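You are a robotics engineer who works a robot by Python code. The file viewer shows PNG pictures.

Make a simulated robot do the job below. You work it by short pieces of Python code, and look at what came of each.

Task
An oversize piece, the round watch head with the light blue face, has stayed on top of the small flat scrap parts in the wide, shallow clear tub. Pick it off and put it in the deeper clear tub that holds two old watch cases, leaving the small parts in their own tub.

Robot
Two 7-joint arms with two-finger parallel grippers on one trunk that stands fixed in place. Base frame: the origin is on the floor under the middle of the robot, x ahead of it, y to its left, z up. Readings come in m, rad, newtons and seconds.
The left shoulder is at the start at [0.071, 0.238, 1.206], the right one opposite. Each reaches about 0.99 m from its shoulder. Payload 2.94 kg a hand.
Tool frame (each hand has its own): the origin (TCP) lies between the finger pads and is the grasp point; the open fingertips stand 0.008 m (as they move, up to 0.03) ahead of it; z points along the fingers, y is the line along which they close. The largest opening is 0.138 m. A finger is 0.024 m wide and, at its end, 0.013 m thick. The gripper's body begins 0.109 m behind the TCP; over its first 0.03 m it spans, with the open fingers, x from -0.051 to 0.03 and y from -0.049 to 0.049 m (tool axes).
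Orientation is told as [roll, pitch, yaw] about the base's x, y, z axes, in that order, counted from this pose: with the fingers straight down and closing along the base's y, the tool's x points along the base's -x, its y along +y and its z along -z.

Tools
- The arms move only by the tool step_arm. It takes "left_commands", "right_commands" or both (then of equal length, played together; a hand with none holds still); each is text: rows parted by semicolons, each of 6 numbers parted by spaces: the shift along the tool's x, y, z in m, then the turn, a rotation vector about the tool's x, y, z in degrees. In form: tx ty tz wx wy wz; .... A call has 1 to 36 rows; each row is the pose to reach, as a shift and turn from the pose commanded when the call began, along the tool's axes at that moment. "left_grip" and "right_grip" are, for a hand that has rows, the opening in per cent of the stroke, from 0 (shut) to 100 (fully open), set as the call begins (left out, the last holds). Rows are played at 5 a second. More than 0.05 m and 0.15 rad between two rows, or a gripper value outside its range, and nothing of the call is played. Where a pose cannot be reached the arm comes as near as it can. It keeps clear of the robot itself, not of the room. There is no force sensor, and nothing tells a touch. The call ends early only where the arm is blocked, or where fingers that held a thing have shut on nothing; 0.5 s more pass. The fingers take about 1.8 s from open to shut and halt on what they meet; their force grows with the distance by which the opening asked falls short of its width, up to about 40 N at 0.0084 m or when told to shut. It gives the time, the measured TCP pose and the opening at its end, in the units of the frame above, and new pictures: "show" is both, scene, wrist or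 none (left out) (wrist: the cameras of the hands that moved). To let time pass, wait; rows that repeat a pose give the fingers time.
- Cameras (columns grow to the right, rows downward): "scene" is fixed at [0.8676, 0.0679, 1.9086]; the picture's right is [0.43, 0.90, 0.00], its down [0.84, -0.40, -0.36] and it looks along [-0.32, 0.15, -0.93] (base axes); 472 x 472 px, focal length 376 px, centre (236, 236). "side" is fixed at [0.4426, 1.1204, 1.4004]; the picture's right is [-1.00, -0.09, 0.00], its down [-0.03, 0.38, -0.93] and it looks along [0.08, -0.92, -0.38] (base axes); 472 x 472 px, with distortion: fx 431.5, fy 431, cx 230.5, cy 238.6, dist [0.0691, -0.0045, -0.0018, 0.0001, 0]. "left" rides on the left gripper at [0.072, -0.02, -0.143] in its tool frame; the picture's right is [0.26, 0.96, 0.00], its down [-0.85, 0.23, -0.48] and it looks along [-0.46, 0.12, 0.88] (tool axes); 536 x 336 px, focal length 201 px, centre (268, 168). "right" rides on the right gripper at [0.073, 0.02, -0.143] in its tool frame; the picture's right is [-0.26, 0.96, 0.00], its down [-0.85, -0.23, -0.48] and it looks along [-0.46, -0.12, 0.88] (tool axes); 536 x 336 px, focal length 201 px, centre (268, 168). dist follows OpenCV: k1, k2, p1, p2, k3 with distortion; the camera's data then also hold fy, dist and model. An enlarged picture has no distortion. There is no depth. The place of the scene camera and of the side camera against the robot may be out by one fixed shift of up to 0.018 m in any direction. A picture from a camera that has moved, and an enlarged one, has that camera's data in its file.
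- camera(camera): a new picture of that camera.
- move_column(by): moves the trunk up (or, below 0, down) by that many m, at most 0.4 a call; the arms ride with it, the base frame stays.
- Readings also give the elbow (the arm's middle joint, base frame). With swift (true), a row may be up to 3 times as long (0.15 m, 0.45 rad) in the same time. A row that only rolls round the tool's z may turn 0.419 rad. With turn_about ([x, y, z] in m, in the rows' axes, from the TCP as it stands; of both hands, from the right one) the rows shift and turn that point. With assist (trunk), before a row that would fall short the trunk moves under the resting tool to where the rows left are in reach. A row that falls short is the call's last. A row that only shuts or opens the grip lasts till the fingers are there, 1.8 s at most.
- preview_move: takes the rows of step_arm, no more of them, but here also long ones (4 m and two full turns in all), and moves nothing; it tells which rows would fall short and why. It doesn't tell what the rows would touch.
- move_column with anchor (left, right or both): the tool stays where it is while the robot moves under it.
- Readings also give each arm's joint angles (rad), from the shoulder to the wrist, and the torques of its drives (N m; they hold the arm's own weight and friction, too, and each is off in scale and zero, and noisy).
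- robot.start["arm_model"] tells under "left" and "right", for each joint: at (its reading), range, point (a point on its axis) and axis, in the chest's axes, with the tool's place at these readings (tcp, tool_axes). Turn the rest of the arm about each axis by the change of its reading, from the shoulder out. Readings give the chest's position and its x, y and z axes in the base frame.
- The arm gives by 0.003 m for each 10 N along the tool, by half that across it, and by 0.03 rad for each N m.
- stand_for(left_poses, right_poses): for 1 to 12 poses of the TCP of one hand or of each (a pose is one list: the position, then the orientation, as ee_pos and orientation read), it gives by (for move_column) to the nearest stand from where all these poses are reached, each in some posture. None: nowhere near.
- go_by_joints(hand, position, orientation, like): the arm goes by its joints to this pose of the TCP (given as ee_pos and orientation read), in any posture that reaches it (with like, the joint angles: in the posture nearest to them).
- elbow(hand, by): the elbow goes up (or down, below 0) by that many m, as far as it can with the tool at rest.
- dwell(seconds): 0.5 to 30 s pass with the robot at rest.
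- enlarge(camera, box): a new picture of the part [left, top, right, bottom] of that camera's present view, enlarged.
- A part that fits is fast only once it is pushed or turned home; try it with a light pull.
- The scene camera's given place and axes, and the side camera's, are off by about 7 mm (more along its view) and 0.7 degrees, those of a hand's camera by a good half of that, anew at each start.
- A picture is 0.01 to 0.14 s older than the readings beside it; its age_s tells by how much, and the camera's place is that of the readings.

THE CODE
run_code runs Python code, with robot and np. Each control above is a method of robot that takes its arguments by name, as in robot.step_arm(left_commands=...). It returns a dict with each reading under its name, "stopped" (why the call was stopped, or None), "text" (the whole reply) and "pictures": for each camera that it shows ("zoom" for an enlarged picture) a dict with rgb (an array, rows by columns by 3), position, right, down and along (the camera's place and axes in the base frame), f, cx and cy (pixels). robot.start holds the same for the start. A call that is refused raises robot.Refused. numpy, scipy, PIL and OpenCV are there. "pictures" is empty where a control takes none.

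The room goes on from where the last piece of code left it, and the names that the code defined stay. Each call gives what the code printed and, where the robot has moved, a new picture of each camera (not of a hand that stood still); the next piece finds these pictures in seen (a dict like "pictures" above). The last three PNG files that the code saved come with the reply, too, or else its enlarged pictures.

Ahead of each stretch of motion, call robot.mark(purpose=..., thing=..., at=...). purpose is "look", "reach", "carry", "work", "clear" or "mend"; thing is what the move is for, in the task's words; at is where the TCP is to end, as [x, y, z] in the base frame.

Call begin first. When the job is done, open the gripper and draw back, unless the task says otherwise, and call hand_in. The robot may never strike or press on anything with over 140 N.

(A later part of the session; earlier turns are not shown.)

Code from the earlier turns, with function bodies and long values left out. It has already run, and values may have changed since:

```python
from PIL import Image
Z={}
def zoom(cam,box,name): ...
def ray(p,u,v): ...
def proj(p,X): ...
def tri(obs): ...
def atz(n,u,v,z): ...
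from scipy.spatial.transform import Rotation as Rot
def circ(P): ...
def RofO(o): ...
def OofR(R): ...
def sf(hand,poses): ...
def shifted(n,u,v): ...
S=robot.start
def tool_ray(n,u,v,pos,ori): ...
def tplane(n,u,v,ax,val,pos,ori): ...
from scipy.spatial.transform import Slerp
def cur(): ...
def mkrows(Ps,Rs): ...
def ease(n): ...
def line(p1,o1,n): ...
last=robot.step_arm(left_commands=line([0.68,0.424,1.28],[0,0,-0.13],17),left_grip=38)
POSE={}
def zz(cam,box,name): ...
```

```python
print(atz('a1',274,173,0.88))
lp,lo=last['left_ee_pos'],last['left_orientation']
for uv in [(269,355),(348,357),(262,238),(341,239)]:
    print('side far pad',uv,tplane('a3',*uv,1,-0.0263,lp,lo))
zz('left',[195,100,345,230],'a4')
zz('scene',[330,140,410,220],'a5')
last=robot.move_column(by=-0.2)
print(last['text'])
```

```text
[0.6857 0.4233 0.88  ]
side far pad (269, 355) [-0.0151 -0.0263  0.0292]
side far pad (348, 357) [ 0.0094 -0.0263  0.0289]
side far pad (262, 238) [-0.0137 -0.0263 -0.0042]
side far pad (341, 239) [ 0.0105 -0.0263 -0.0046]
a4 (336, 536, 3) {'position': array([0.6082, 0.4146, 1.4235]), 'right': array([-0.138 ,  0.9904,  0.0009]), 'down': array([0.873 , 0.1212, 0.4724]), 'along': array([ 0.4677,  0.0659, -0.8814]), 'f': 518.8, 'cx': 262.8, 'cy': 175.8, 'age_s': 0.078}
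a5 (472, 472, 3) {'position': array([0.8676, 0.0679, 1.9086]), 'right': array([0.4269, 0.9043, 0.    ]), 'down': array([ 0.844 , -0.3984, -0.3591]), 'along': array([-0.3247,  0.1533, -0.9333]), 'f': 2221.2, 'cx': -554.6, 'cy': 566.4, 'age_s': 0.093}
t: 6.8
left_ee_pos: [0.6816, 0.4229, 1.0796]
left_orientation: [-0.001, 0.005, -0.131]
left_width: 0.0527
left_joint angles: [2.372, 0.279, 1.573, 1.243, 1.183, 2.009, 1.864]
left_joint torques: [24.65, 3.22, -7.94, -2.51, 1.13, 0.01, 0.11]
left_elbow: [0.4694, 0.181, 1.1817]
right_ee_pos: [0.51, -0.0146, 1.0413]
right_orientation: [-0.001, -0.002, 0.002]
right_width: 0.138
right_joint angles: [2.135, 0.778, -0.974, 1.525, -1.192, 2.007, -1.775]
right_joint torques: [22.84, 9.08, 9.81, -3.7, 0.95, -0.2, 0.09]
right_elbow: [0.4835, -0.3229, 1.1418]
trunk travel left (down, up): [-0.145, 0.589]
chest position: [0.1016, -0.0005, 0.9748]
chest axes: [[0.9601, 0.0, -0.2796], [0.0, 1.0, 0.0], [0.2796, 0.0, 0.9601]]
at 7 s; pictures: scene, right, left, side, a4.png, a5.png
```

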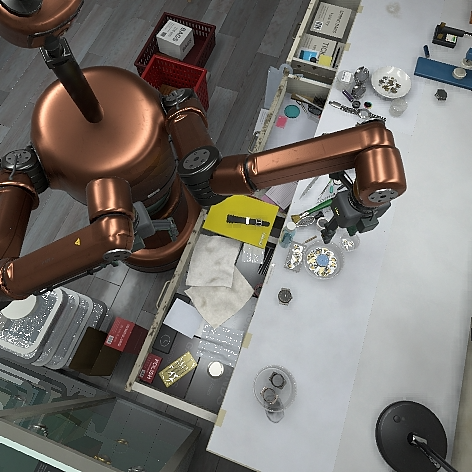

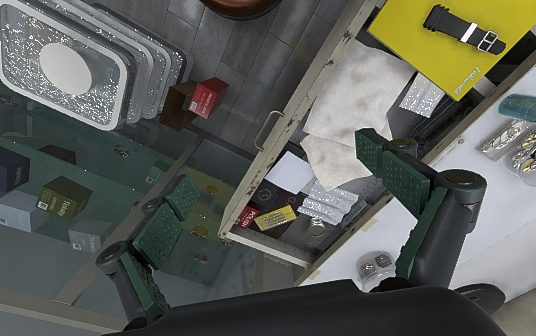

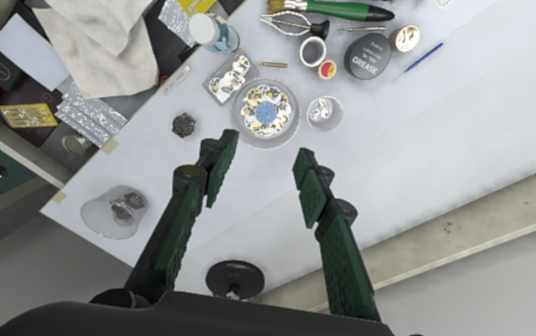

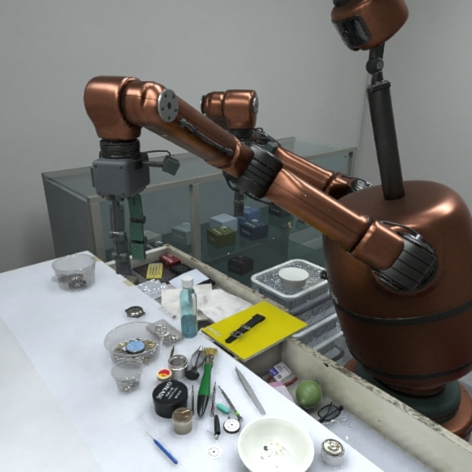

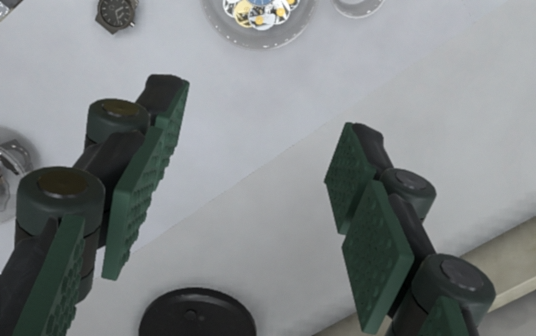

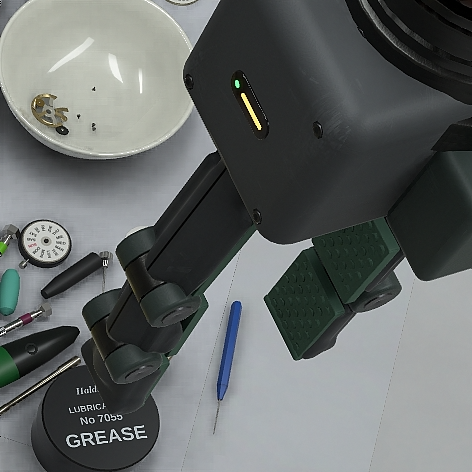

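```python
zz('left',[238,84,294,140],'b1')
zz('left',[75,172,155,252],'b2')
def pv(ws):
    Ps=[np.array(w[:3]) for w in ws];Rs=[RofO(w[3:]) for w in ws]
    return robot.preview_move(left_commands=mkrows(Ps,Rs))['text']
Y=-0.13
for pitch in [-0.36,-0.4,-0.44,-0.48,-0.52]:
    print(pitch,pv([[0.686,0.423,0.90,0,0,Y],[0.686,0.423,0.98,0,0,Y],[0.915,0.147,0.98,0,pitch,Y],[0.925,0.146,0.91,0,pitch,Y]]))
    print('   ',sf('left',[[0.915,0.147,0.98,0,pitch,Y],[0.925,0.146,0.91,0,pitch,Y]]))
```

```text
b1 (336, 536, 3) {'position': array([0.6078, 0.4131, 1.2229]), 'right': array([-0.1353,  0.9908,  0.0005]), 'down': array([0.8717, 0.1188, 0.4754]), 'along': array([ 0.4709,  0.0647, -0.8798]), 'f': 1204.4, 'cx': 280.0, 'cy': 504.0, 'age_s': 0.085}
b2 (336, 536, 3) {'position': array([0.6078, 0.4131, 1.2229]), 'right': array([-0.1353,  0.9908,  0.0005]), 'down': array([0.8717, 0.1188, 0.4754]), 'along': array([ 0.4709,  0.0647, -0.8798]), 'f': 843.1, 'cx': 910.6, 'cy': -16.8, 'age_s': 0.085}
-0.36 every row is in reach
    by: None
-0.4 every row is in reach
    by: None
-0.44 every row is in reach
    by: -0.1
-0.48 every row is in reach
    by: -0.1
-0.52 left hand would fall short: row 4 (row 4: the arm would meet the other arm; short by 0.017 m and 0.0 rad; another posture of the arm reaches the last pose; with assist the robot looks for a place from which the rows are in reach)
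    by: -0.1
at 7 s; pictures: scene, side, b1.png, b2.png
```

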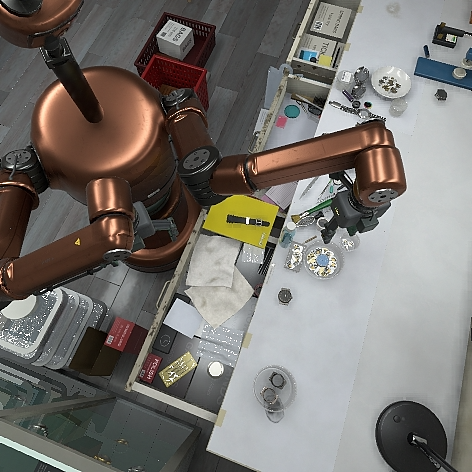

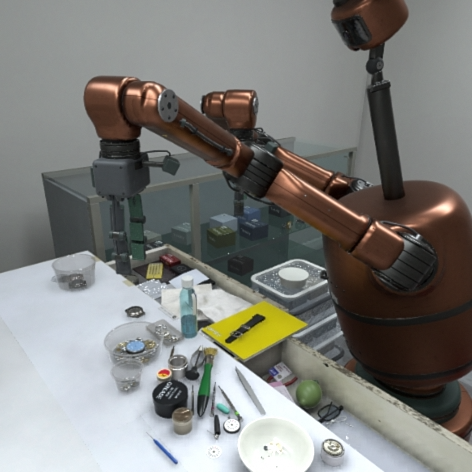

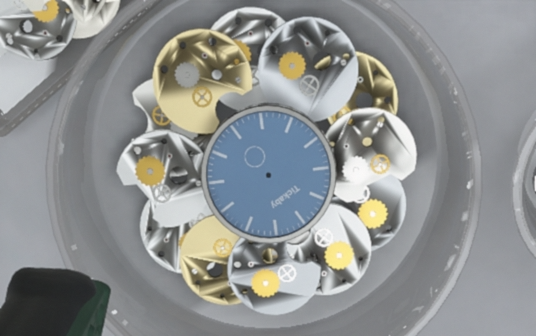

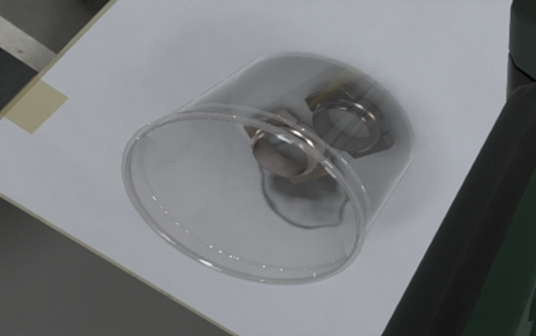

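```python
for pitch in [-0.15,-0.2,-0.24,-0.28,-0.32,-0.36]:
    print(pitch,pv([[0.686,0.423,0.90,0,0,Y],[0.686,0.423,0.98,0,0,Y],[0.92,0.147,0.98,0,pitch,Y],[0.926,0.146,0.91,0,pitch,Y]]))
print(atz('b1',268.5,175,0.88), tri([('b1',268.5,175),('a1',274,173),('l1',268,176)]))
```

```text
-0.15 left hand would fall short: row 3, 4 (row 3: the arm is stretched; short by 0.074 m and 0.035 rad; no clear posture reaches the last pose from here; it does with the tool turned by [0.314, -0.419, 0.052] rad about the base axes; with assist the robot looks for a place from which the rows are in reach)
-0.2 left hand would fall short: row 3, 4 (row 3: the arm is stretched; short by 0.054 m and 0.017 rad; no clear posture reaches the last pose from here; it does with the tool turned by [0.314, -0.419, 0.07] rad about the base axes; with assist the robot looks for a place from which the rows are in reach)
-0.24 left hand would fall short: row 3, 4 (row 3: the arm is stretched; short by 0.039 m and 0.017 rad; the last pose is in reach with the trunk moved by -0.05 m; with assist the robot looks for a place from which the rows are in reach)
-0.28 left hand would fall short: row 3, 4 (row 3: the arm is stretched; short by 0.02 m and 0.017 rad; another posture of the arm reaches the last pose; with assist the robot looks for a place from which the rows are in reach)
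-0.32 every row is in reach
-0.36 every row is in reach
[0.6873 0.4208 0.88  ] (array([0.6863, 0.4222, 0.8808]), [array([ 0.0008, -0.0013,  0.0001]), array([-0.0008,  0.0011, -0.0001]), array([-0.    ,  0.0003, -0.0001])])
at 7 s; pictures: scene, side
```

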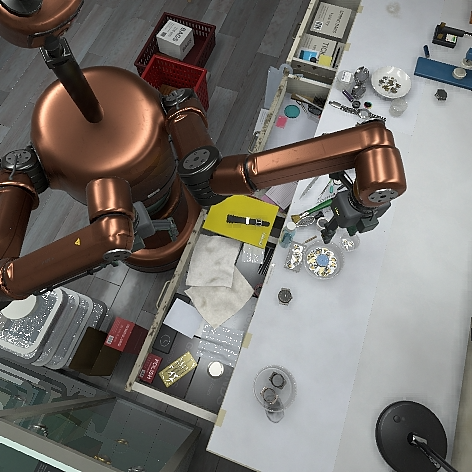

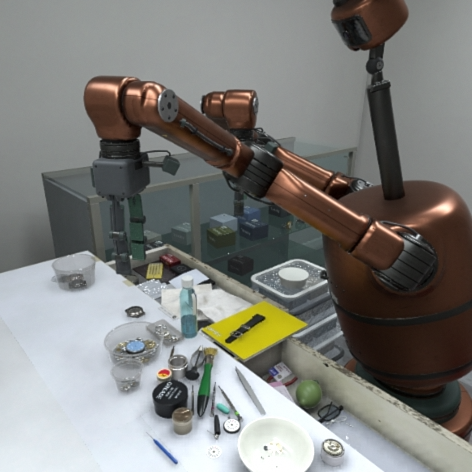

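```python
rows=line([0.6868,0.422,0.935],[0,0,Y],9)
print(robot.preview_move(left_commands=rows)['text'])
last=robot.step_arm(left_commands=rows)
print(last['text'])
zz('left',[215,105,325,175],'c1')
zz('side',[95,300,175,380],'c2')
zz('scene',[285,215,365,295],'c3')
```

```text
every row is in reach
t: 9.3
left_ee_pos: [0.6871, 0.4246, 0.9353]
left_orientation: [0.0, -0.005, -0.131]
left_width: 0.0527
left_joint angles: [2.363, 0.159, 1.88, 1.548, 1.152, 1.651, 1.817]
left_joint torques: [25.09, 4.89, -10.06, -4.38, 1.18, -0.01, 0.1]
left_elbow: [0.4734, 0.1404, 1.1549]
right_ee_pos: [0.51, -0.0146, 1.0412]
right_orientation: [-0.001, 0.0, 0.002]
right_width: 0.138
right_joint angles: [2.14, 0.778, -0.972, 1.522, -1.189, 2.012, -1.773]
right_joint torques: [22.79, 9.24, 10.34, -3.22, 0.99, -0.28, 0.13]
right_elbow: [0.4839, -0.3223, 1.1405]
left joints allow a turn about the tool's z of: [5.236, -1.222]
trunk travel left (down, up): [-0.145, 0.589]
chest position: [0.1025, 0.0001, 0.9721]
chest axes: [[0.9593, 0.0, -0.2825], [0.0, 1.0, -0.0001], [0.2825, 0.0001, 0.9593]]
c1 (336, 536, 3) {'position': array([0.6131, 0.4138, 1.0795]), 'right': array([-0.1356,  0.9908,  0.0013]), 'down': array([0.8699, 0.1185, 0.4787]), 'along': array([ 0.4741,  0.066 , -0.8779]), 'f': 963.5, 'cx': 258.4, 'cy': 302.4, 'age_s': 0.078}
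c2 (472, 472, 3) {'position': array([0.4426, 1.1204, 1.4004]), 'right': array([-0.9963, -0.0861,  0.    ]), 'down': array([-0.0326,  0.3767, -0.9258]), 'along': array([ 0.0797, -0.9223, -0.3781]), 'f': 2561.0, 'cx': 798.6, 'cy': -363.0, 'age_s': 0.091}
c3 (472, 472, 3) {'position': array([0.8676, 0.0679, 1.9086]), 'right': array([0.4269, 0.9043, 0.    ]), 'down': array([ 0.844 , -0.3984, -0.3591]), 'along': array([-0.3247,  0.1533, -0.9333]), 'f': 2221.2, 'cx': -289.1, 'cy': 123.9, 'age_s': 0.092}
at 9 s; pictures: scene, left, side, c1.png, c2.png, c3.png
```

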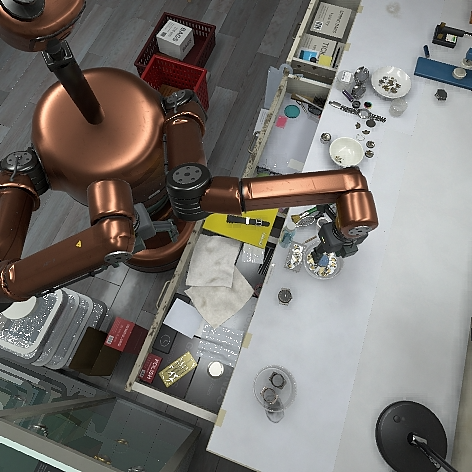

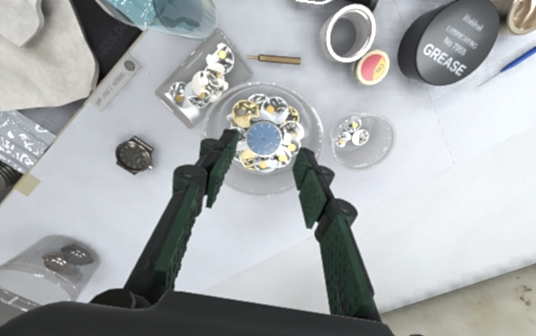

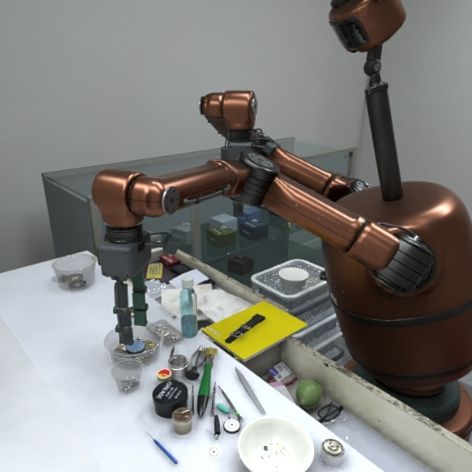

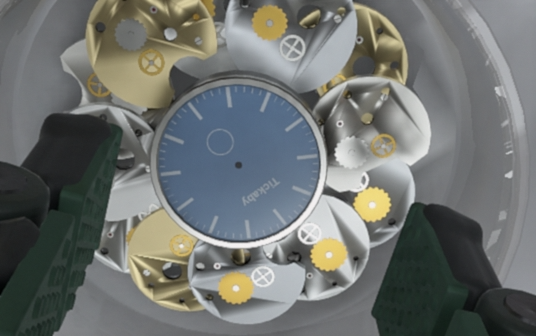

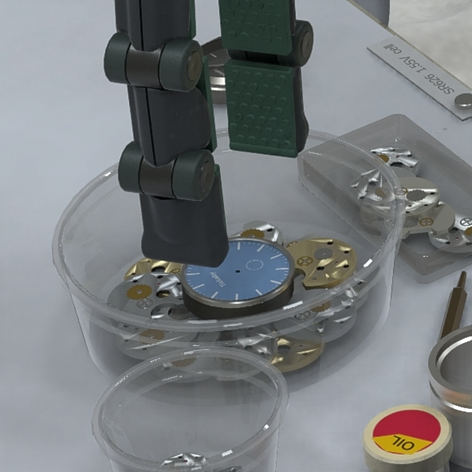

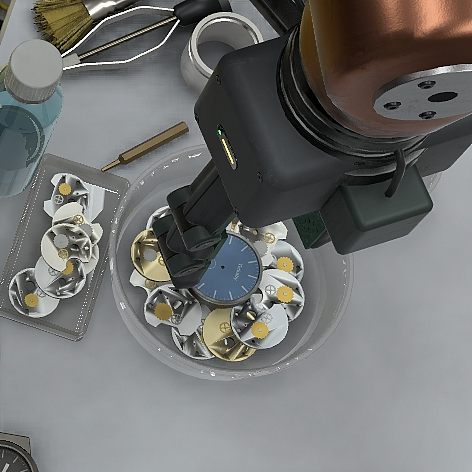

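```python
lp,lo=np.array(last['left_ee_pos']),last['left_orientation'];Rt=RofO(lo)
def T(X): return Rt.T@(X-lp)*1000
dl,res=tri([('c1',238.5,165),('c2',237.5,270.5)]);print('dial',dl,T(dl),res)
tp,res=tri([('c1',122,128),('c2',297,157)]);print('tip',tp,T(tp),res)
dl2,res=tri([('c1',238.5,165),('c3',222.5,267.5)]);print('dial sc',dl2,T(dl2),res)
print('all hand',tri([('c1',238.5,165),('b1',268.5,175),('a1',274,173),('l1',268,176)]))
for uv,y in [((122,128),-1),((414,204),1),((372,312),1)]:
    print(uv,tplane('c1',*uv,1,y*0.02635,lp,lo),tplane('c1',*uv,2,0.029,lp,lo))
for uv in [(230,150),(297,157)]:
    print(uv,tplane('c2',*uv,1,-0.02635,lp,lo))
print('dial in tool via hand cam', [tplane('c1',238.5,165,2,z,lp,lo) for z in (0.053,0.055,0.057)])
print('dial in tool via side cam', [tplane('c2',237.5,270.5,1,y,lp,lo) for y in (-0.004,-0.003,-0.002)])
zz('side',[113,315,153,355],'c4')
zz('left',[215,115,265,165],'c5')
zz('left',[275,135,325,185],'c6')
for n in ['c4','c5','c6']:
    im=Image.fromarray(Z[n]['rgb']);a=np.array(im.resize((im.width*2,im.height*2),Image.LANCZOS))/255.
    Image.fromarray((a**0.6*255).astype(np.uint8)).save(n+'big.png')
```

```text
dial [0.6913 0.4201 0.8751] [-4.4799 -3.8671 60.1803] [array([-0.0018, -0.0001, -0.0007]), array([0.0018, 0.0001, 0.0007])]
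tip [0.6752 0.3966 0.9057] [  8.2469 -29.2603  29.5112] [array([-0.0015, -0.0001, -0.0005]), array([0.0015, 0.0001, 0.0005])]
dial sc [0.684  0.4218 0.8935] [ 2.8902 -3.208  41.7807] [array([-0.0013, -0.0023, -0.0006]), array([0.0013, 0.0023, 0.0006])]
all hand (array([0.6867, 0.4216, 0.8805]), [array([ 0.0006, -0.0017,  0.0002]), array([ 0.0005, -0.0007,  0.0001]), array([-0.0011,  0.0017, -0.0001]), array([ 0.    ,  0.0008, -0.0001])])
(122, 128) [ 0.0313 -0.0263 -0.0314] [ 0.0101 -0.0295  0.029 ]
(414, 204) [0.0122 0.0263 0.0225] [0.01   0.0282 0.029 ]
(372, 312) [-0.0122  0.0263  0.0234] [-0.0149  0.0279  0.029 ]
(230, 150) [-0.0165 -0.0263  0.028 ]
(297, 157) [ 0.008  -0.0263  0.0272]
dial in tool via hand cam [array([ 0.0001, -0.0049,  0.053 ]), array([-0.0006, -0.0047,  0.055 ]), array([-0.0013, -0.0045,  0.057 ])]
dial in tool via side cam [array([-0.0065, -0.004 ,  0.0599]), array([-0.006 , -0.003 ,  0.0591]), array([-0.0055, -0.002 ,  0.0583])]
c4 (472, 472, 3) {'position': array([0.4426, 1.1204, 1.4004]), 'right': array([-0.9963, -0.0861,  0.    ]), 'down': array([-0.0326,  0.3767, -0.9258]), 'along': array([ 0.0797, -0.9223, -0.3781]), 'f': 5111.6, 'cx': 1383.9, 'cy': -901.1, 'age_s': 0.091}
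c5 (336, 536, 3) {'position': array([0.6131, 0.4138, 1.0795]), 'right': array([-0.1356,  0.9908,  0.0013]), 'down': array([0.8699, 0.1185, 0.4787]), 'along': array([ 0.4741,  0.066 , -0.8779]), 'f': 1348.9, 'cx': 456.2, 'cy': 356.2, 'age_s': 0.078}
c6 (336, 536, 3) {'position': array([0.6131, 0.4138, 1.0795]), 'right': array([-0.1356,  0.9908,  0.0013]), 'down': array([0.8699, 0.1185, 0.4787]), 'along': array([ 0.4741,  0.066 , -0.8779]), 'f': 1348.9, 'cx': 53.0, 'cy': 221.8, 'age_s': 0.078}
at 9 s; pictures: c4big.png, c5big.png, c6big.png
```

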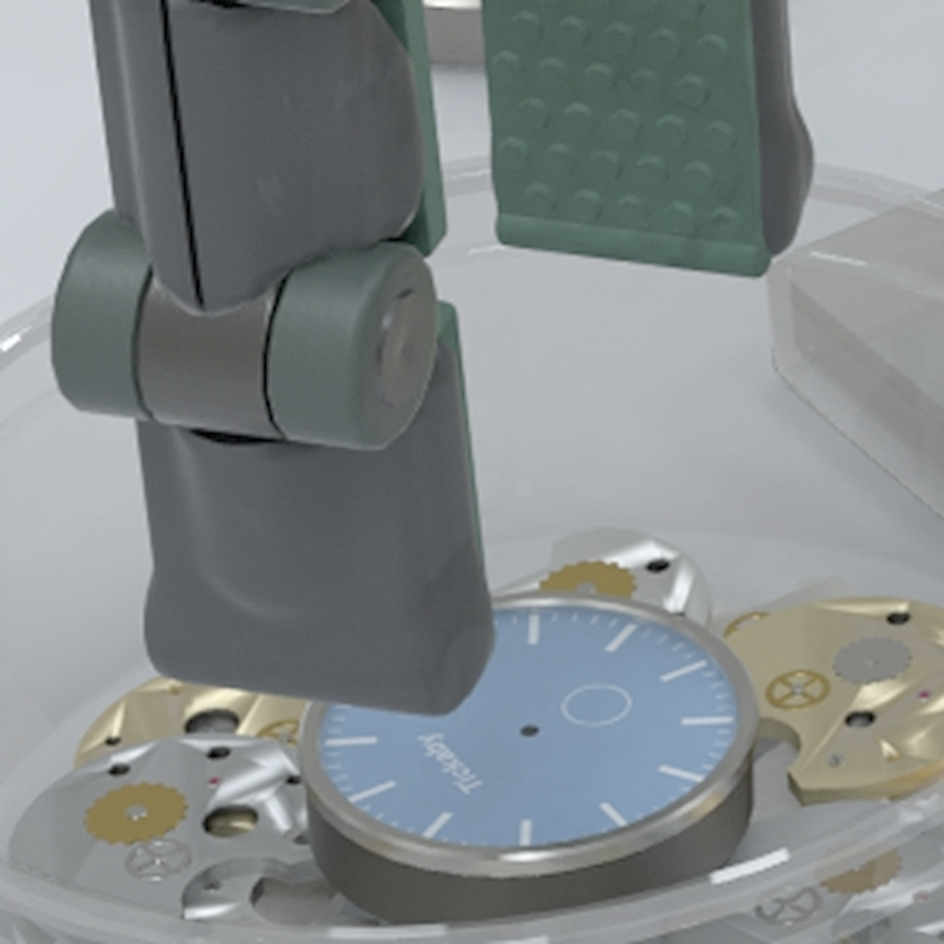

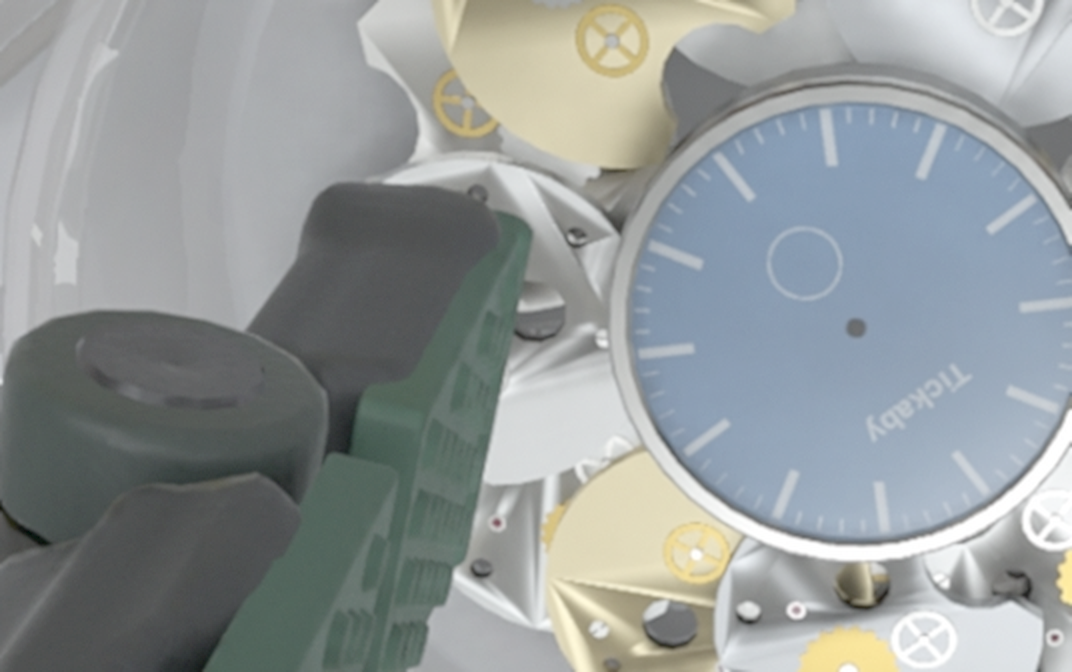

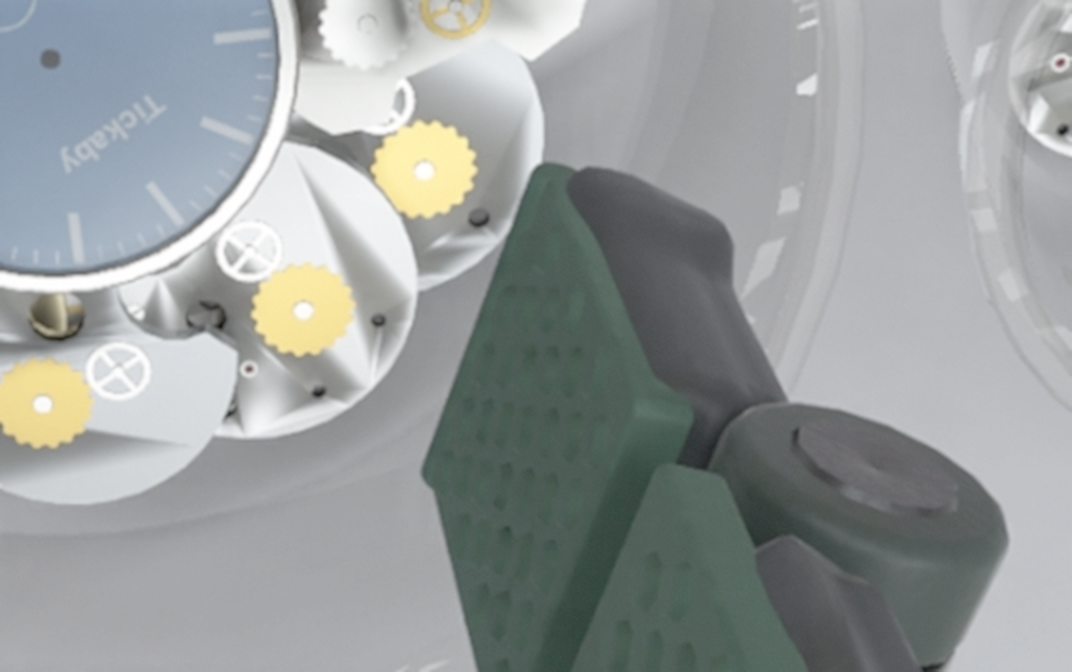

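```python
def rel(rowsl): return '; '.join(' '.join('%.5f'%x for x in r) for r in rowsl)
s=ease(6);sl=np.minimum(1,s*1.5)
rows=rel([[-0.001*b,-0.004*b,0.037*a,0,0,0] for a,b in zip(s,sl)])
last=robot.step_arm(left_commands=rows)
print(last['text'])
zz('left',[215,115,325,185],'e1')
zz('side',[113,322,157,366],'e2')
```

```text
t: 11.5
left_ee_pos: [0.6869, 0.4198, 0.8968]
left_orientation: [0.0, -0.005, -0.131]
left_width: 0.0527
left_joint angles: [2.363, 0.138, 1.974, 1.609, 1.159, 1.546, 1.815]
left_joint torques: [24.65, 4.12, -10.0, -4.5, 1.18, 0.08, 0.13]
left_elbow: [0.4722, 0.1319, 1.1473]
right_ee_pos: [0.5111, -0.013, 1.0406]
right_orientation: [-0.001, 0.0, 0.002]
right_width: 0.138
right_joint angles: [2.135, 0.778, -0.974, 1.524, -1.19, 2.007, -1.775]
right_joint torques: [23.2, 8.8, 9.48, -3.52, 1.03, -0.1, 0.11]
right_elbow: [0.4844, -0.325, 1.1393]
left joints allow a turn about the tool's z of: [5.236, 0.0]
trunk travel left (down, up): [-0.145, 0.589]
chest position: [0.1019, -0.0006, 0.9739]
chest axes: [[0.9599, 0.0, -0.2802], [0.0, 1.0, -0.0001], [0.2802, 0.0001, 0.9599]]
e1 (336, 536, 3) {'position': array([0.6128, 0.4082, 1.0414]), 'right': array([-0.1357,  0.9908,  0.0026]), 'down': array([0.8703, 0.1179, 0.4783]), 'along': array([ 0.4735,  0.0671, -0.8782]), 'f': 963.5, 'cx': 258.4, 'cy': 254.4, 'age_s': 0.08}
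e2 (472, 472, 3) {'position': array([0.4426, 1.1204, 1.4004]), 'right': array([-0.9963, -0.0861,  0.    ]), 'down': array([-0.0326,  0.3767, -0.9258]), 'along': array([ 0.0797, -0.9223, -0.3781]), 'f': 4650.3, 'cx': 1258.1, 'cy': -894.6, 'age_s': 0.093}
at 12 s; pictures: scene, left, side, e1.png, e2.png
```

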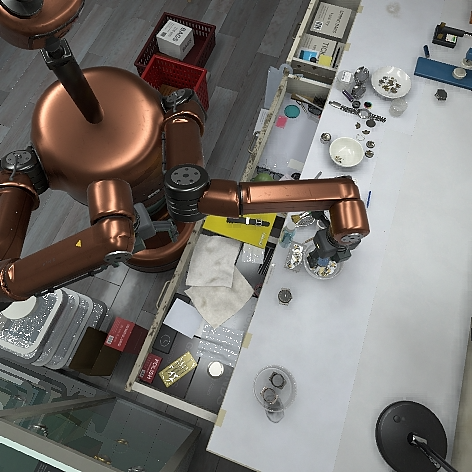

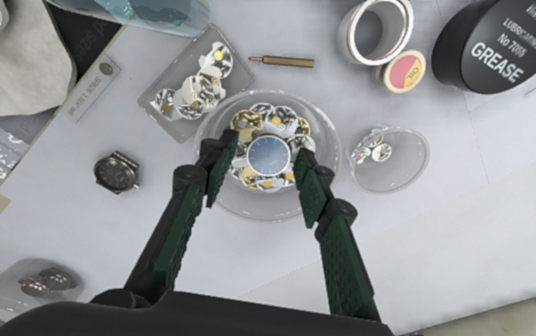

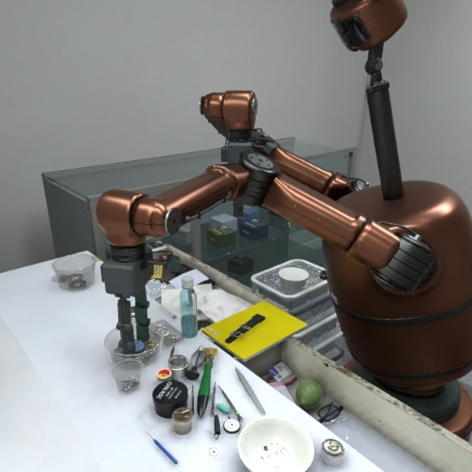

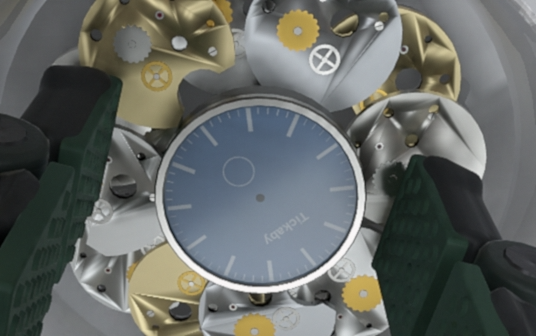

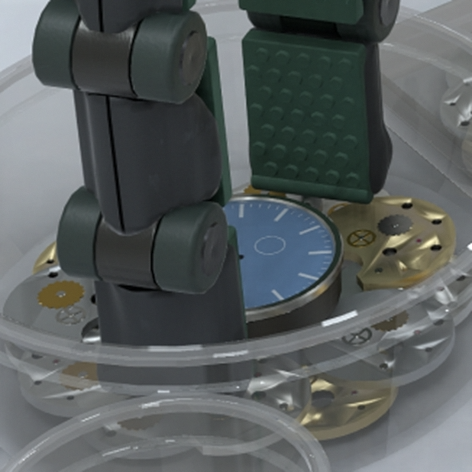

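```python
lp,lo=np.array(last['left_ee_pos']),last['left_orientation'];Rt=RofO(lo)
for uv in [(251,188),(372,202)]:
    print(uv,tplane('e2',*uv,1,-0.0277,lp,lo))
print('dial hand', [tplane('e1',260,198,2,z,lp,lo) for z in (0.015,0.017)])
print('dial side', [tplane('c2',237.5,270.5,1,y,lp,lo) for y in (0.0,0.001,0.002)])
print('dial',tri([('e1',260,198),('c1',238.5,165),('b1',268.5,175),('a1',274,173)])[0])
# heights of the parts under the fingers, scene + hand camera with both rays put through the dial
D=np.array([0.6867,0.4216,0.8805])
shifted('s3',233.5,227);shifted('c1',238.5,165);shifted('r3',665/2.5,418/2.5)
for nm,a,b,c in [('C wheel',(326,168.5),(384,146),(857/2.5,304/2.5)),('D gear',(358,281),(329,255),(766/2.5,509/2.5)),('E wheel',(321,328),(263,277),(657/2.5,584/2.5)),('A wheel',(115,214),(151,62),(464/2.5,325/2.5))]:
    X,res=tri([('s3c',*a),('c1c',*b),('r3c',*c)]);print(nm,(X-D)*1000,res[0]*1000)
```

```text
(251, 188) [-0.017  -0.0277  0.0278]
(372, 202) [ 0.0079 -0.0277  0.0271]
dial hand [array([-0.0003, -0.0007,  0.015 ]), array([-0.0012, -0.0004,  0.017 ])]
dial side [array([-0.0066,  0.    ,  0.022 ]), array([-0.0061,  0.001 ,  0.0212]), array([-0.0056,  0.002 ,  0.0205])]
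dial [0.6857 0.4206 0.8847]
C wheel [ -5.0845  32.1301 -10.699 ] [-0.2 -0.3 -0.1]
D gear [ 23.0919  24.3824 -10.0765] [-0.1 -0.4 -0.1]
E wheel [29.8428  9.3741 -7.8565] [-0.1 -0.3 -0.1]
A wheel [-16.9771 -21.3756  -9.2746] [0.1 0.2 0. ]
at 12 s; pictures: none, as the robot has not moved
```

```python
last=robot.step_arm(left_commands='0 0 0 0 0 0',left_grip=23)
print(last['text'])
zz('left',[215,115,325,185],'g1')
zz('side',[113,322,157,366],'g2')
```

```text
t: 13.0
left_ee_pos: [0.6867, 0.4195, 0.8973]
left_orientation: [0.0, -0.003, -0.131]
left_width: 0.0366
left_joint angles: [2.363, 0.138, 1.972, 1.609, 1.157, 1.55, 1.817]
left_joint torques: [24.42, 5.07, -10.01, -4.83, 1.39, 0.0, 0.17]
left_elbow: [0.4722, 0.1319, 1.1473]
right_ee_pos: [0.511, -0.013, 1.0406]
right_orientation: [-0.001, 0.0, 0.002]
right_width: 0.138
right_joint angles: [2.135, 0.778, -0.974, 1.524, -1.19, 2.007, -1.775]
right_joint torques: [23.48, 8.22, 9.27, -2.77, 0.87, -0.04, 0.13]
right_elbow: [0.4844, -0.325, 1.1393]
left joints allow a turn about the tool's z of: [5.236, 0.0]
trunk travel left (down, up): [-0.145, 0.589]
chest position: [0.1019, -0.0006, 0.9739]
chest axes: [[0.96, 0.0, -0.2801], [0.0, 1.0, -0.0001], [0.2801, 0.0001, 0.96]]
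g1 (336, 536, 3) {'position': array([0.6139, 0.409 , 1.0425]), 'right': array([-0.1353,  0.9908,  0.0026]), 'down': array([0.87  , 0.1176, 0.4786]), 'along': array([ 0.4739,  0.0671, -0.878 ]), 'f': 963.5, 'cx': 258.4, 'cy': 254.4, 'age_s': 0.099}
g2 (472, 472, 3) {'position': array([0.4426, 1.1204, 1.4004]), 'right': array([-0.9963, -0.0861,  0.    ]), 'down': array([-0.0326,  0.3767, -0.9258]), 'along': array([ 0.0797, -0.9223, -0.3781]), 'f': 4650.3, 'cx': 1258.1, 'cy': -894.6, 'age_s': 0.078}
at 13 s; pictures: scene, left, side, g1.png, g2.png
```

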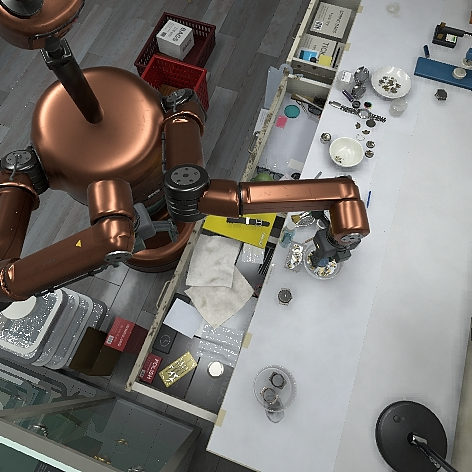

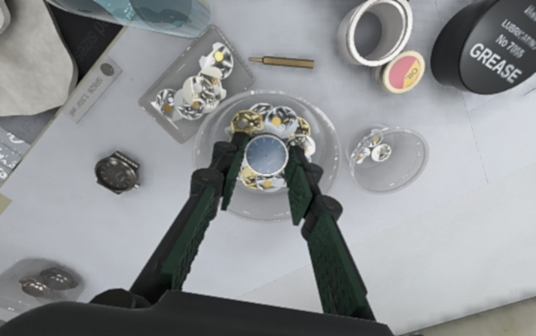

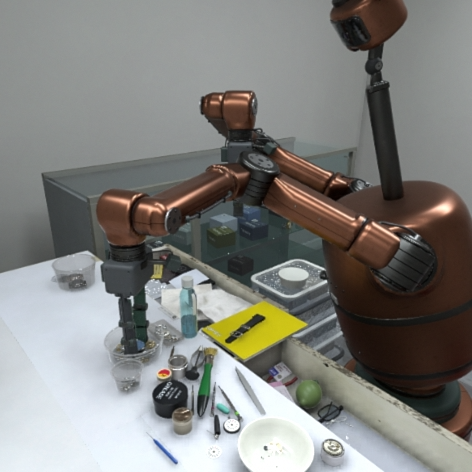

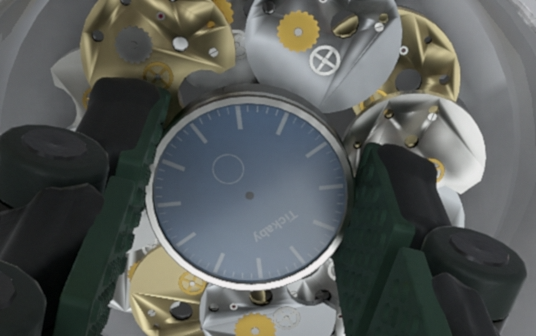

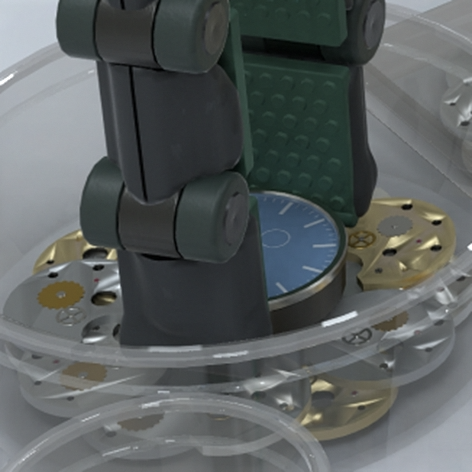

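```python
robot.mark(purpose='carry',thing='round watch head with the light blue face',at=[0.925,0.146,0.91])
last=robot.step_arm(left_commands=rel([[0,0,-0.08*a,0,0,0] for a in ease(6)]))
print(last['text'])
zz('left',[215,100,325,185],'h1')
zz('side',[95,295,175,375],'h2')
```

```text
t: 14.7
left_ee_pos: [0.6851, 0.4194, 0.9761]
left_orientation: [0.002, -0.001, -0.126]
left_width: 0.0366
left_joint angles: [2.44, 0.192, 1.897, 1.485, 1.07, 1.672, 1.868]
left_joint torques: [24.52, 3.65, -9.28, -4.78, 1.3, 0.03, 0.11]
left_elbow: [0.4593, 0.1461, 1.1817]
right_ee_pos: [0.511, -0.0131, 1.0407]
right_orientation: [-0.001, 0.0, 0.002]
right_width: 0.138
right_joint angles: [2.136, 0.778, -0.974, 1.524, -1.19, 2.009, -1.775]
right_joint torques: [23.52, 8.93, 9.56, -3.54, 0.85, -0.23, 0.01]
right_elbow: [0.482, -0.3208, 1.1389]
left joints allow a turn about the tool's z of: [5.236, -1.222]
trunk travel left (down, up): [-0.145, 0.589]
chest position: [0.1002, 0.0001, 0.9743]
chest axes: [[0.9597, 0.0, -0.2809], [0.0, 1.0, 0.0], [0.2809, 0.0, 0.9597]]
h1 (336, 536, 3) {'position': array([0.6109, 0.4081, 1.1207]), 'right': array([-0.1367,  0.9906,  0.0015]), 'down': array([0.8707, 0.1194, 0.4771]), 'along': array([ 0.4725,  0.0665, -0.8788]), 'f': 793.5, 'cx': 260.1, 'cy': 268.8, 'age_s': 0.101}
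h2 (472, 472, 3) {'position': array([0.4426, 1.1204, 1.4004]), 'right': array([-0.9963, -0.0861,  0.    ]), 'down': array([-0.0326,  0.3767, -0.9258]), 'along': array([ 0.0797, -0.9223, -0.3781]), 'f': 2558.4, 'cx': 798.3, 'cy': -333.0, 'age_s': 0.08}
at 15 s; pictures: scene, left, side, h1.png, h2.png
```

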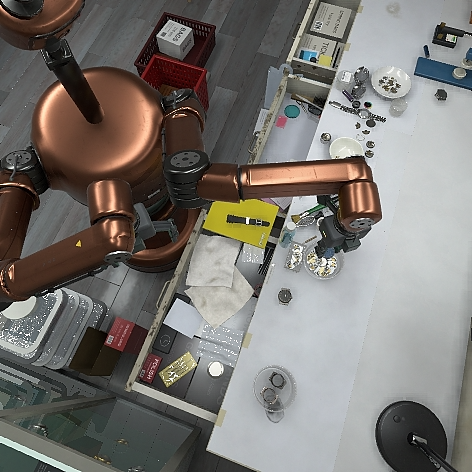

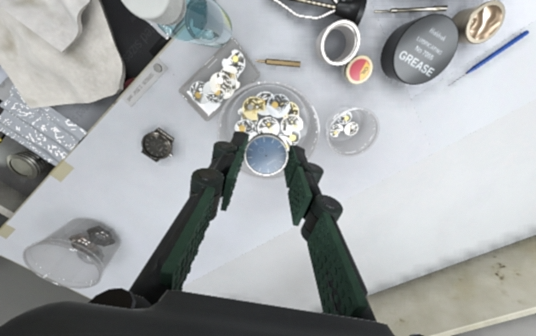

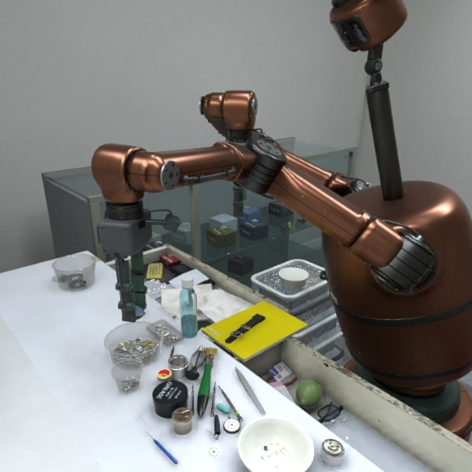

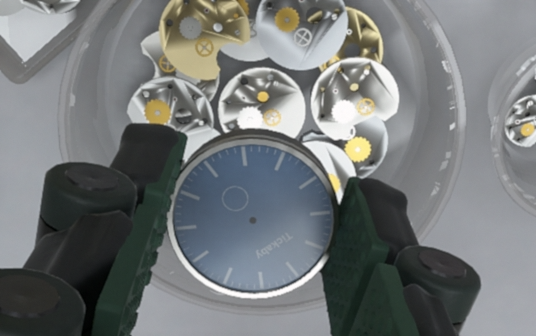

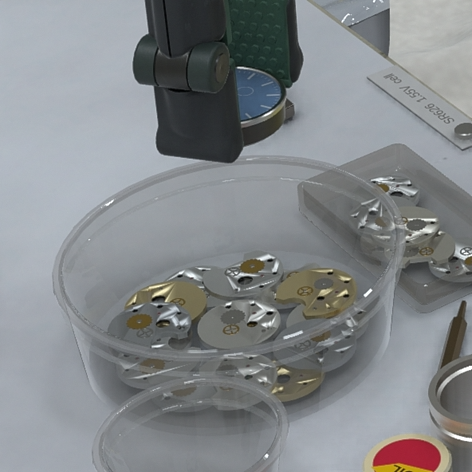

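```python
zz('left',[15,205,130,295],'h3')
print('silver case',tri([('s2',203,268),('d2',231,262),('a2',287,157),('b2',285,148)])[0])
print('dark case',tri([('s2',253,178),('d2',248,294),('a2',351,126),('b2',347,124)])[0])
for z in (0.915,0.92,0.925):
    print(z,'b2',circ([atz('b2',u,v,z) for u,v in [(122,165),(140,127),(220,104),(300,125),(355,175),(370,225),(345,272),(290,285),(200,266),(140,215)]])[:2],
      'a2',circ([atz('a2',u,v,z) for u,v in [(149,155),(170,107),(240,81),(310,97),(365,140),(280,282),(210,260),(165,210)]])[:2])
def path(ws):
    p0,Rc=cur();Ps=[];Rs=[]
    for p1,o1,n in ws:
        s=ease(n);sl=Slerp([0,1],Rot.from_matrix([Rc,RofO(o1)]))
        Ps+=[p0+(np.array(p1)-p0)*k for k in s];Rs+=list(sl(np.clip(s,0,1)).as_matrix())
        p0,Rc=np.array(p1),RofO(o1)
    return mkrows(Ps,Rs)
for pitch in (-0.30,-0.33,-0.36,-0.40):
    print(pitch,robot.preview_move(left_commands=path([([0.915,0.145,0.975],[0,pitch,Y],14),([0.925,0.143,0.906],[0,pitch,Y],6)]))['text'])
```

```text
h3 (336, 536, 3) {'position': array([0.6109, 0.4081, 1.1207]), 'right': array([-0.1367,  0.9906,  0.0015]), 'down': array([0.8707, 0.1194, 0.4771]), 'along': array([ 0.4725,  0.0665, -0.8788]), 'f': 749.4, 'cx': 997.9, 'cy': -138.1, 'age_s': 0.101}
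silver case [0.9381 0.129  0.8733]
dark case [0.9147 0.1649 0.8763]
0.915 b2 (array([0.9336, 0.1363]), np.float64(0.05762413190744662)) a2 (array([0.9324, 0.1401]), np.float64(0.056666303237719304))
0.92 b2 (array([0.9283, 0.1408]), np.float64(0.05668837140228482)) a2 (array([0.9292, 0.1428]), np.float64(0.05610911244876386))
0.925 b2 (array([0.923 , 0.1453]), np.float64(0.0557526108971274)) a2 (array([0.926 , 0.1455]), np.float64(0.0555519216597855))
-0.3 every row is in reach
-0.33 every row is in reach
-0.36 every row is in reach
-0.4 every row is in reach
at 15 s; pictures: scene, side, h3.png
```

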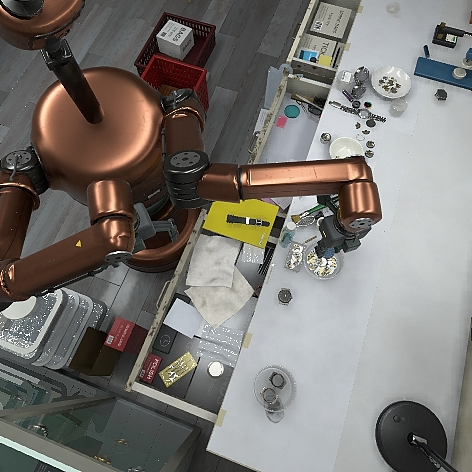

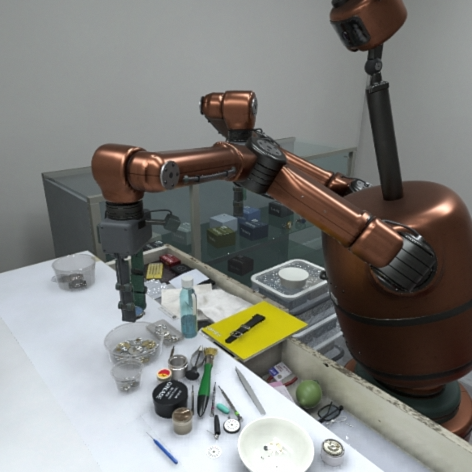

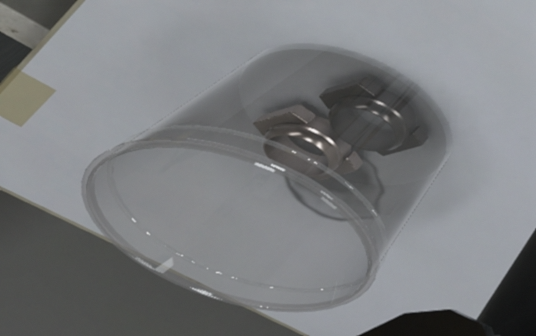

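```python
last=robot.step_arm(left_commands=path([([0.915,0.145,0.975],[0,-0.33,Y],15)]))
print(last['text'])
zz('left',[190,75,345,205],'i1')
zz('side',[35,215,115,295],'i2')
zz('scene',[235,340,325,430],'i3')
```

```text
t: 18.4
left_ee_pos: [0.9159, 0.143, 0.979]
left_orientation: [-0.001, -0.329, -0.134]
left_width: 0.0366
left_joint angles: [2.309, 0.183, 2.135, 0.627, 1.321, 1.466, 2.728]
left_joint torques: [30.14, 9.56, -4.72, -3.38, 1.45, -0.47, 0.09]
left_elbow: [0.4834, 0.1527, 1.1328]
right_ee_pos: [0.5111, -0.0131, 1.0406]
right_orientation: [-0.001, 0.0, 0.002]
right_width: 0.138
right_joint angles: [2.133, 0.778, -0.976, 1.524, -1.192, 2.007, -1.777]
right_joint torques: [23.54, 8.68, 10.02, -4.09, 1.02, -0.02, 0.13]
right_elbow: [0.4814, -0.3238, 1.1388]
left joints allow a turn about the tool's z of: [5.76, -0.175]
trunk travel left (down, up): [-0.145, 0.589]
chest position: [0.1016, -0.0003, 0.9748]
chest axes: [[0.9602, -0.0001, -0.2793], [0.0, 1.0, -0.0001], [0.2793, 0.0001, 0.9602]]
i1 (336, 536, 3) {'position': array([0.8004, 0.1388, 1.0892]), 'right': array([-0.1181,  0.9889, -0.0895]), 'down': array([0.6743, 0.146 , 0.7238]), 'along': array([ 0.729 ,  0.0251, -0.684 ]), 'f': 518.8, 'cx': 269.3, 'cy': 240.4, 'age_s': 0.088}
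i2 (472, 472, 3) {'position': array([0.4426, 1.1204, 1.4004]), 'right': array([-0.9963, -0.0861,  0.    ]), 'down': array([-0.0326,  0.3767, -0.9258]), 'along': array([ 0.0797, -0.9223, -0.3781]), 'f': 2555.8, 'cx': 1147.4, 'cy': 138.9, 'age_s': 0.101}
i3 (472, 472, 3) {'position': array([0.8676, 0.0679, 1.9086]), 'right': array([0.4269, 0.9043, 0.    ]), 'down': array([ 0.844 , -0.3984, -0.3591]), 'along': array([-0.3247,  0.1533, -0.9333]), 'f': 1974.4, 'cx': 5.2, 'cy': -545.4, 'age_s': 0.103}
at 18 s; pictures: scene, left, side, i1.png, i2.png, i3.png
```

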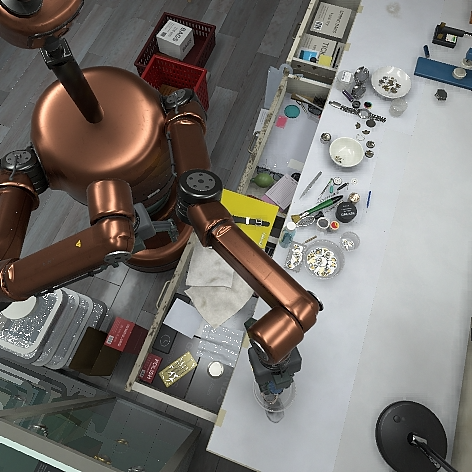

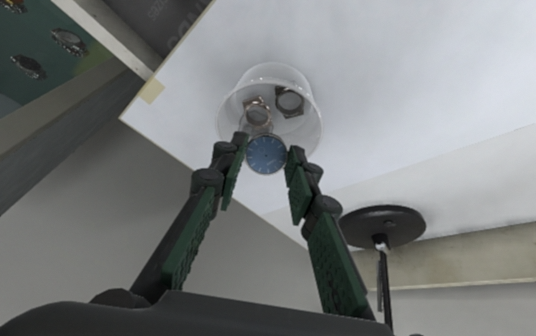

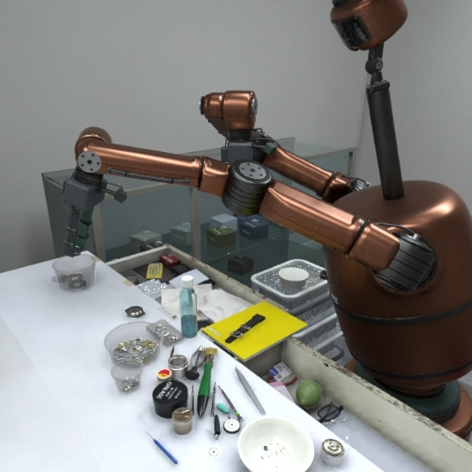

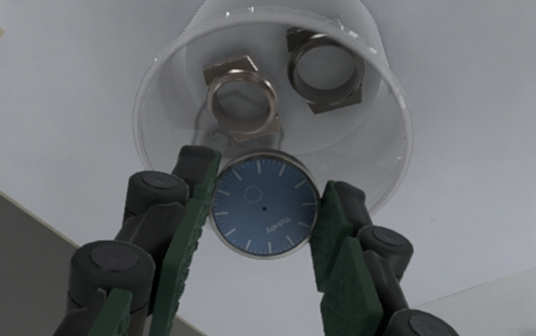

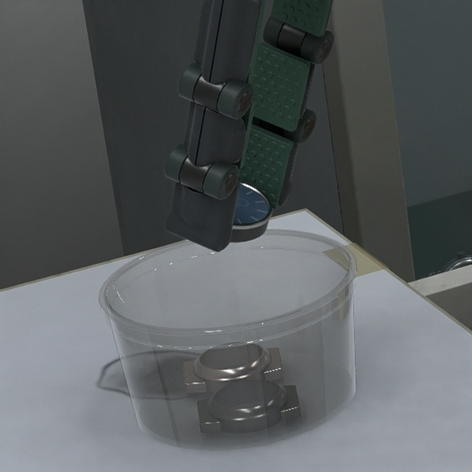

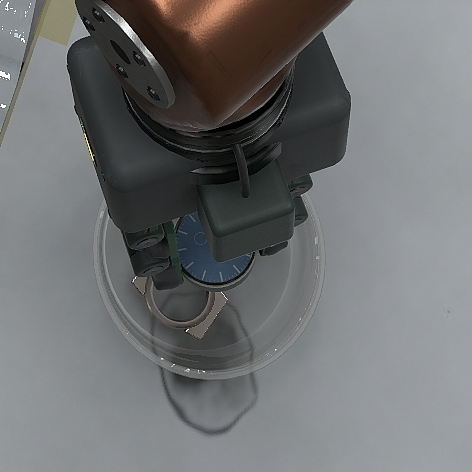

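```python
lp,lo=np.array(last['left_ee_pos']),last['left_orientation'];Rt=RofO(lo)
zz('side',[58,235,92,269],'i4')
zz('scene',[258,370,294,406],'i5')
zz('side',[57,263,95,301],'i6')
for n in ['i4','i5','i6']:
    im=Image.fromarray(Z[n]['rgb']);a=np.array(im.resize((im.width*2,im.height*2),Image.LANCZOS))/255.
    Image.fromarray((a**0.7*255).astype(np.uint8)).save(n+'big.png')
print(lp+Rt@np.array([-0.001,0,0.0225]))
```

```text
i4 (472, 472, 3) {'position': array([0.4426, 1.1204, 1.4004]), 'right': array([-0.9963, -0.0861,  0.    ]), 'down': array([-0.0326,  0.3767, -0.9258]), 'along': array([ 0.0797, -0.9223, -0.3781]), 'f': 6026.5, 'cx': 2388.0, 'cy': 48.4, 'age_s': 0.101}
i5 (472, 472, 3) {'position': array([0.8676, 0.0679, 1.9086]), 'right': array([0.4269, 0.9043, 0.    ]), 'down': array([ 0.844 , -0.3984, -0.3591]), 'along': array([-0.3247,  0.1533, -0.9333]), 'f': 4936.0, 'cx': -288.4, 'cy': -1756.9, 'age_s': 0.103}
i6 (472, 472, 3) {'position': array([0.4426, 1.1204, 1.4004]), 'right': array([-0.9963, -0.0861,  0.    ]), 'down': array([-0.0326,  0.3767, -0.9258]), 'along': array([ 0.0797, -0.9223, -0.3781]), 'f': 5384.1, 'cx': 2146.1, 'cy': -303.0, 'age_s': 0.101}
[0.924  0.1419 0.958 ]
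at 18 s; pictures: i4big.png, i5big.png, i6big.png
```

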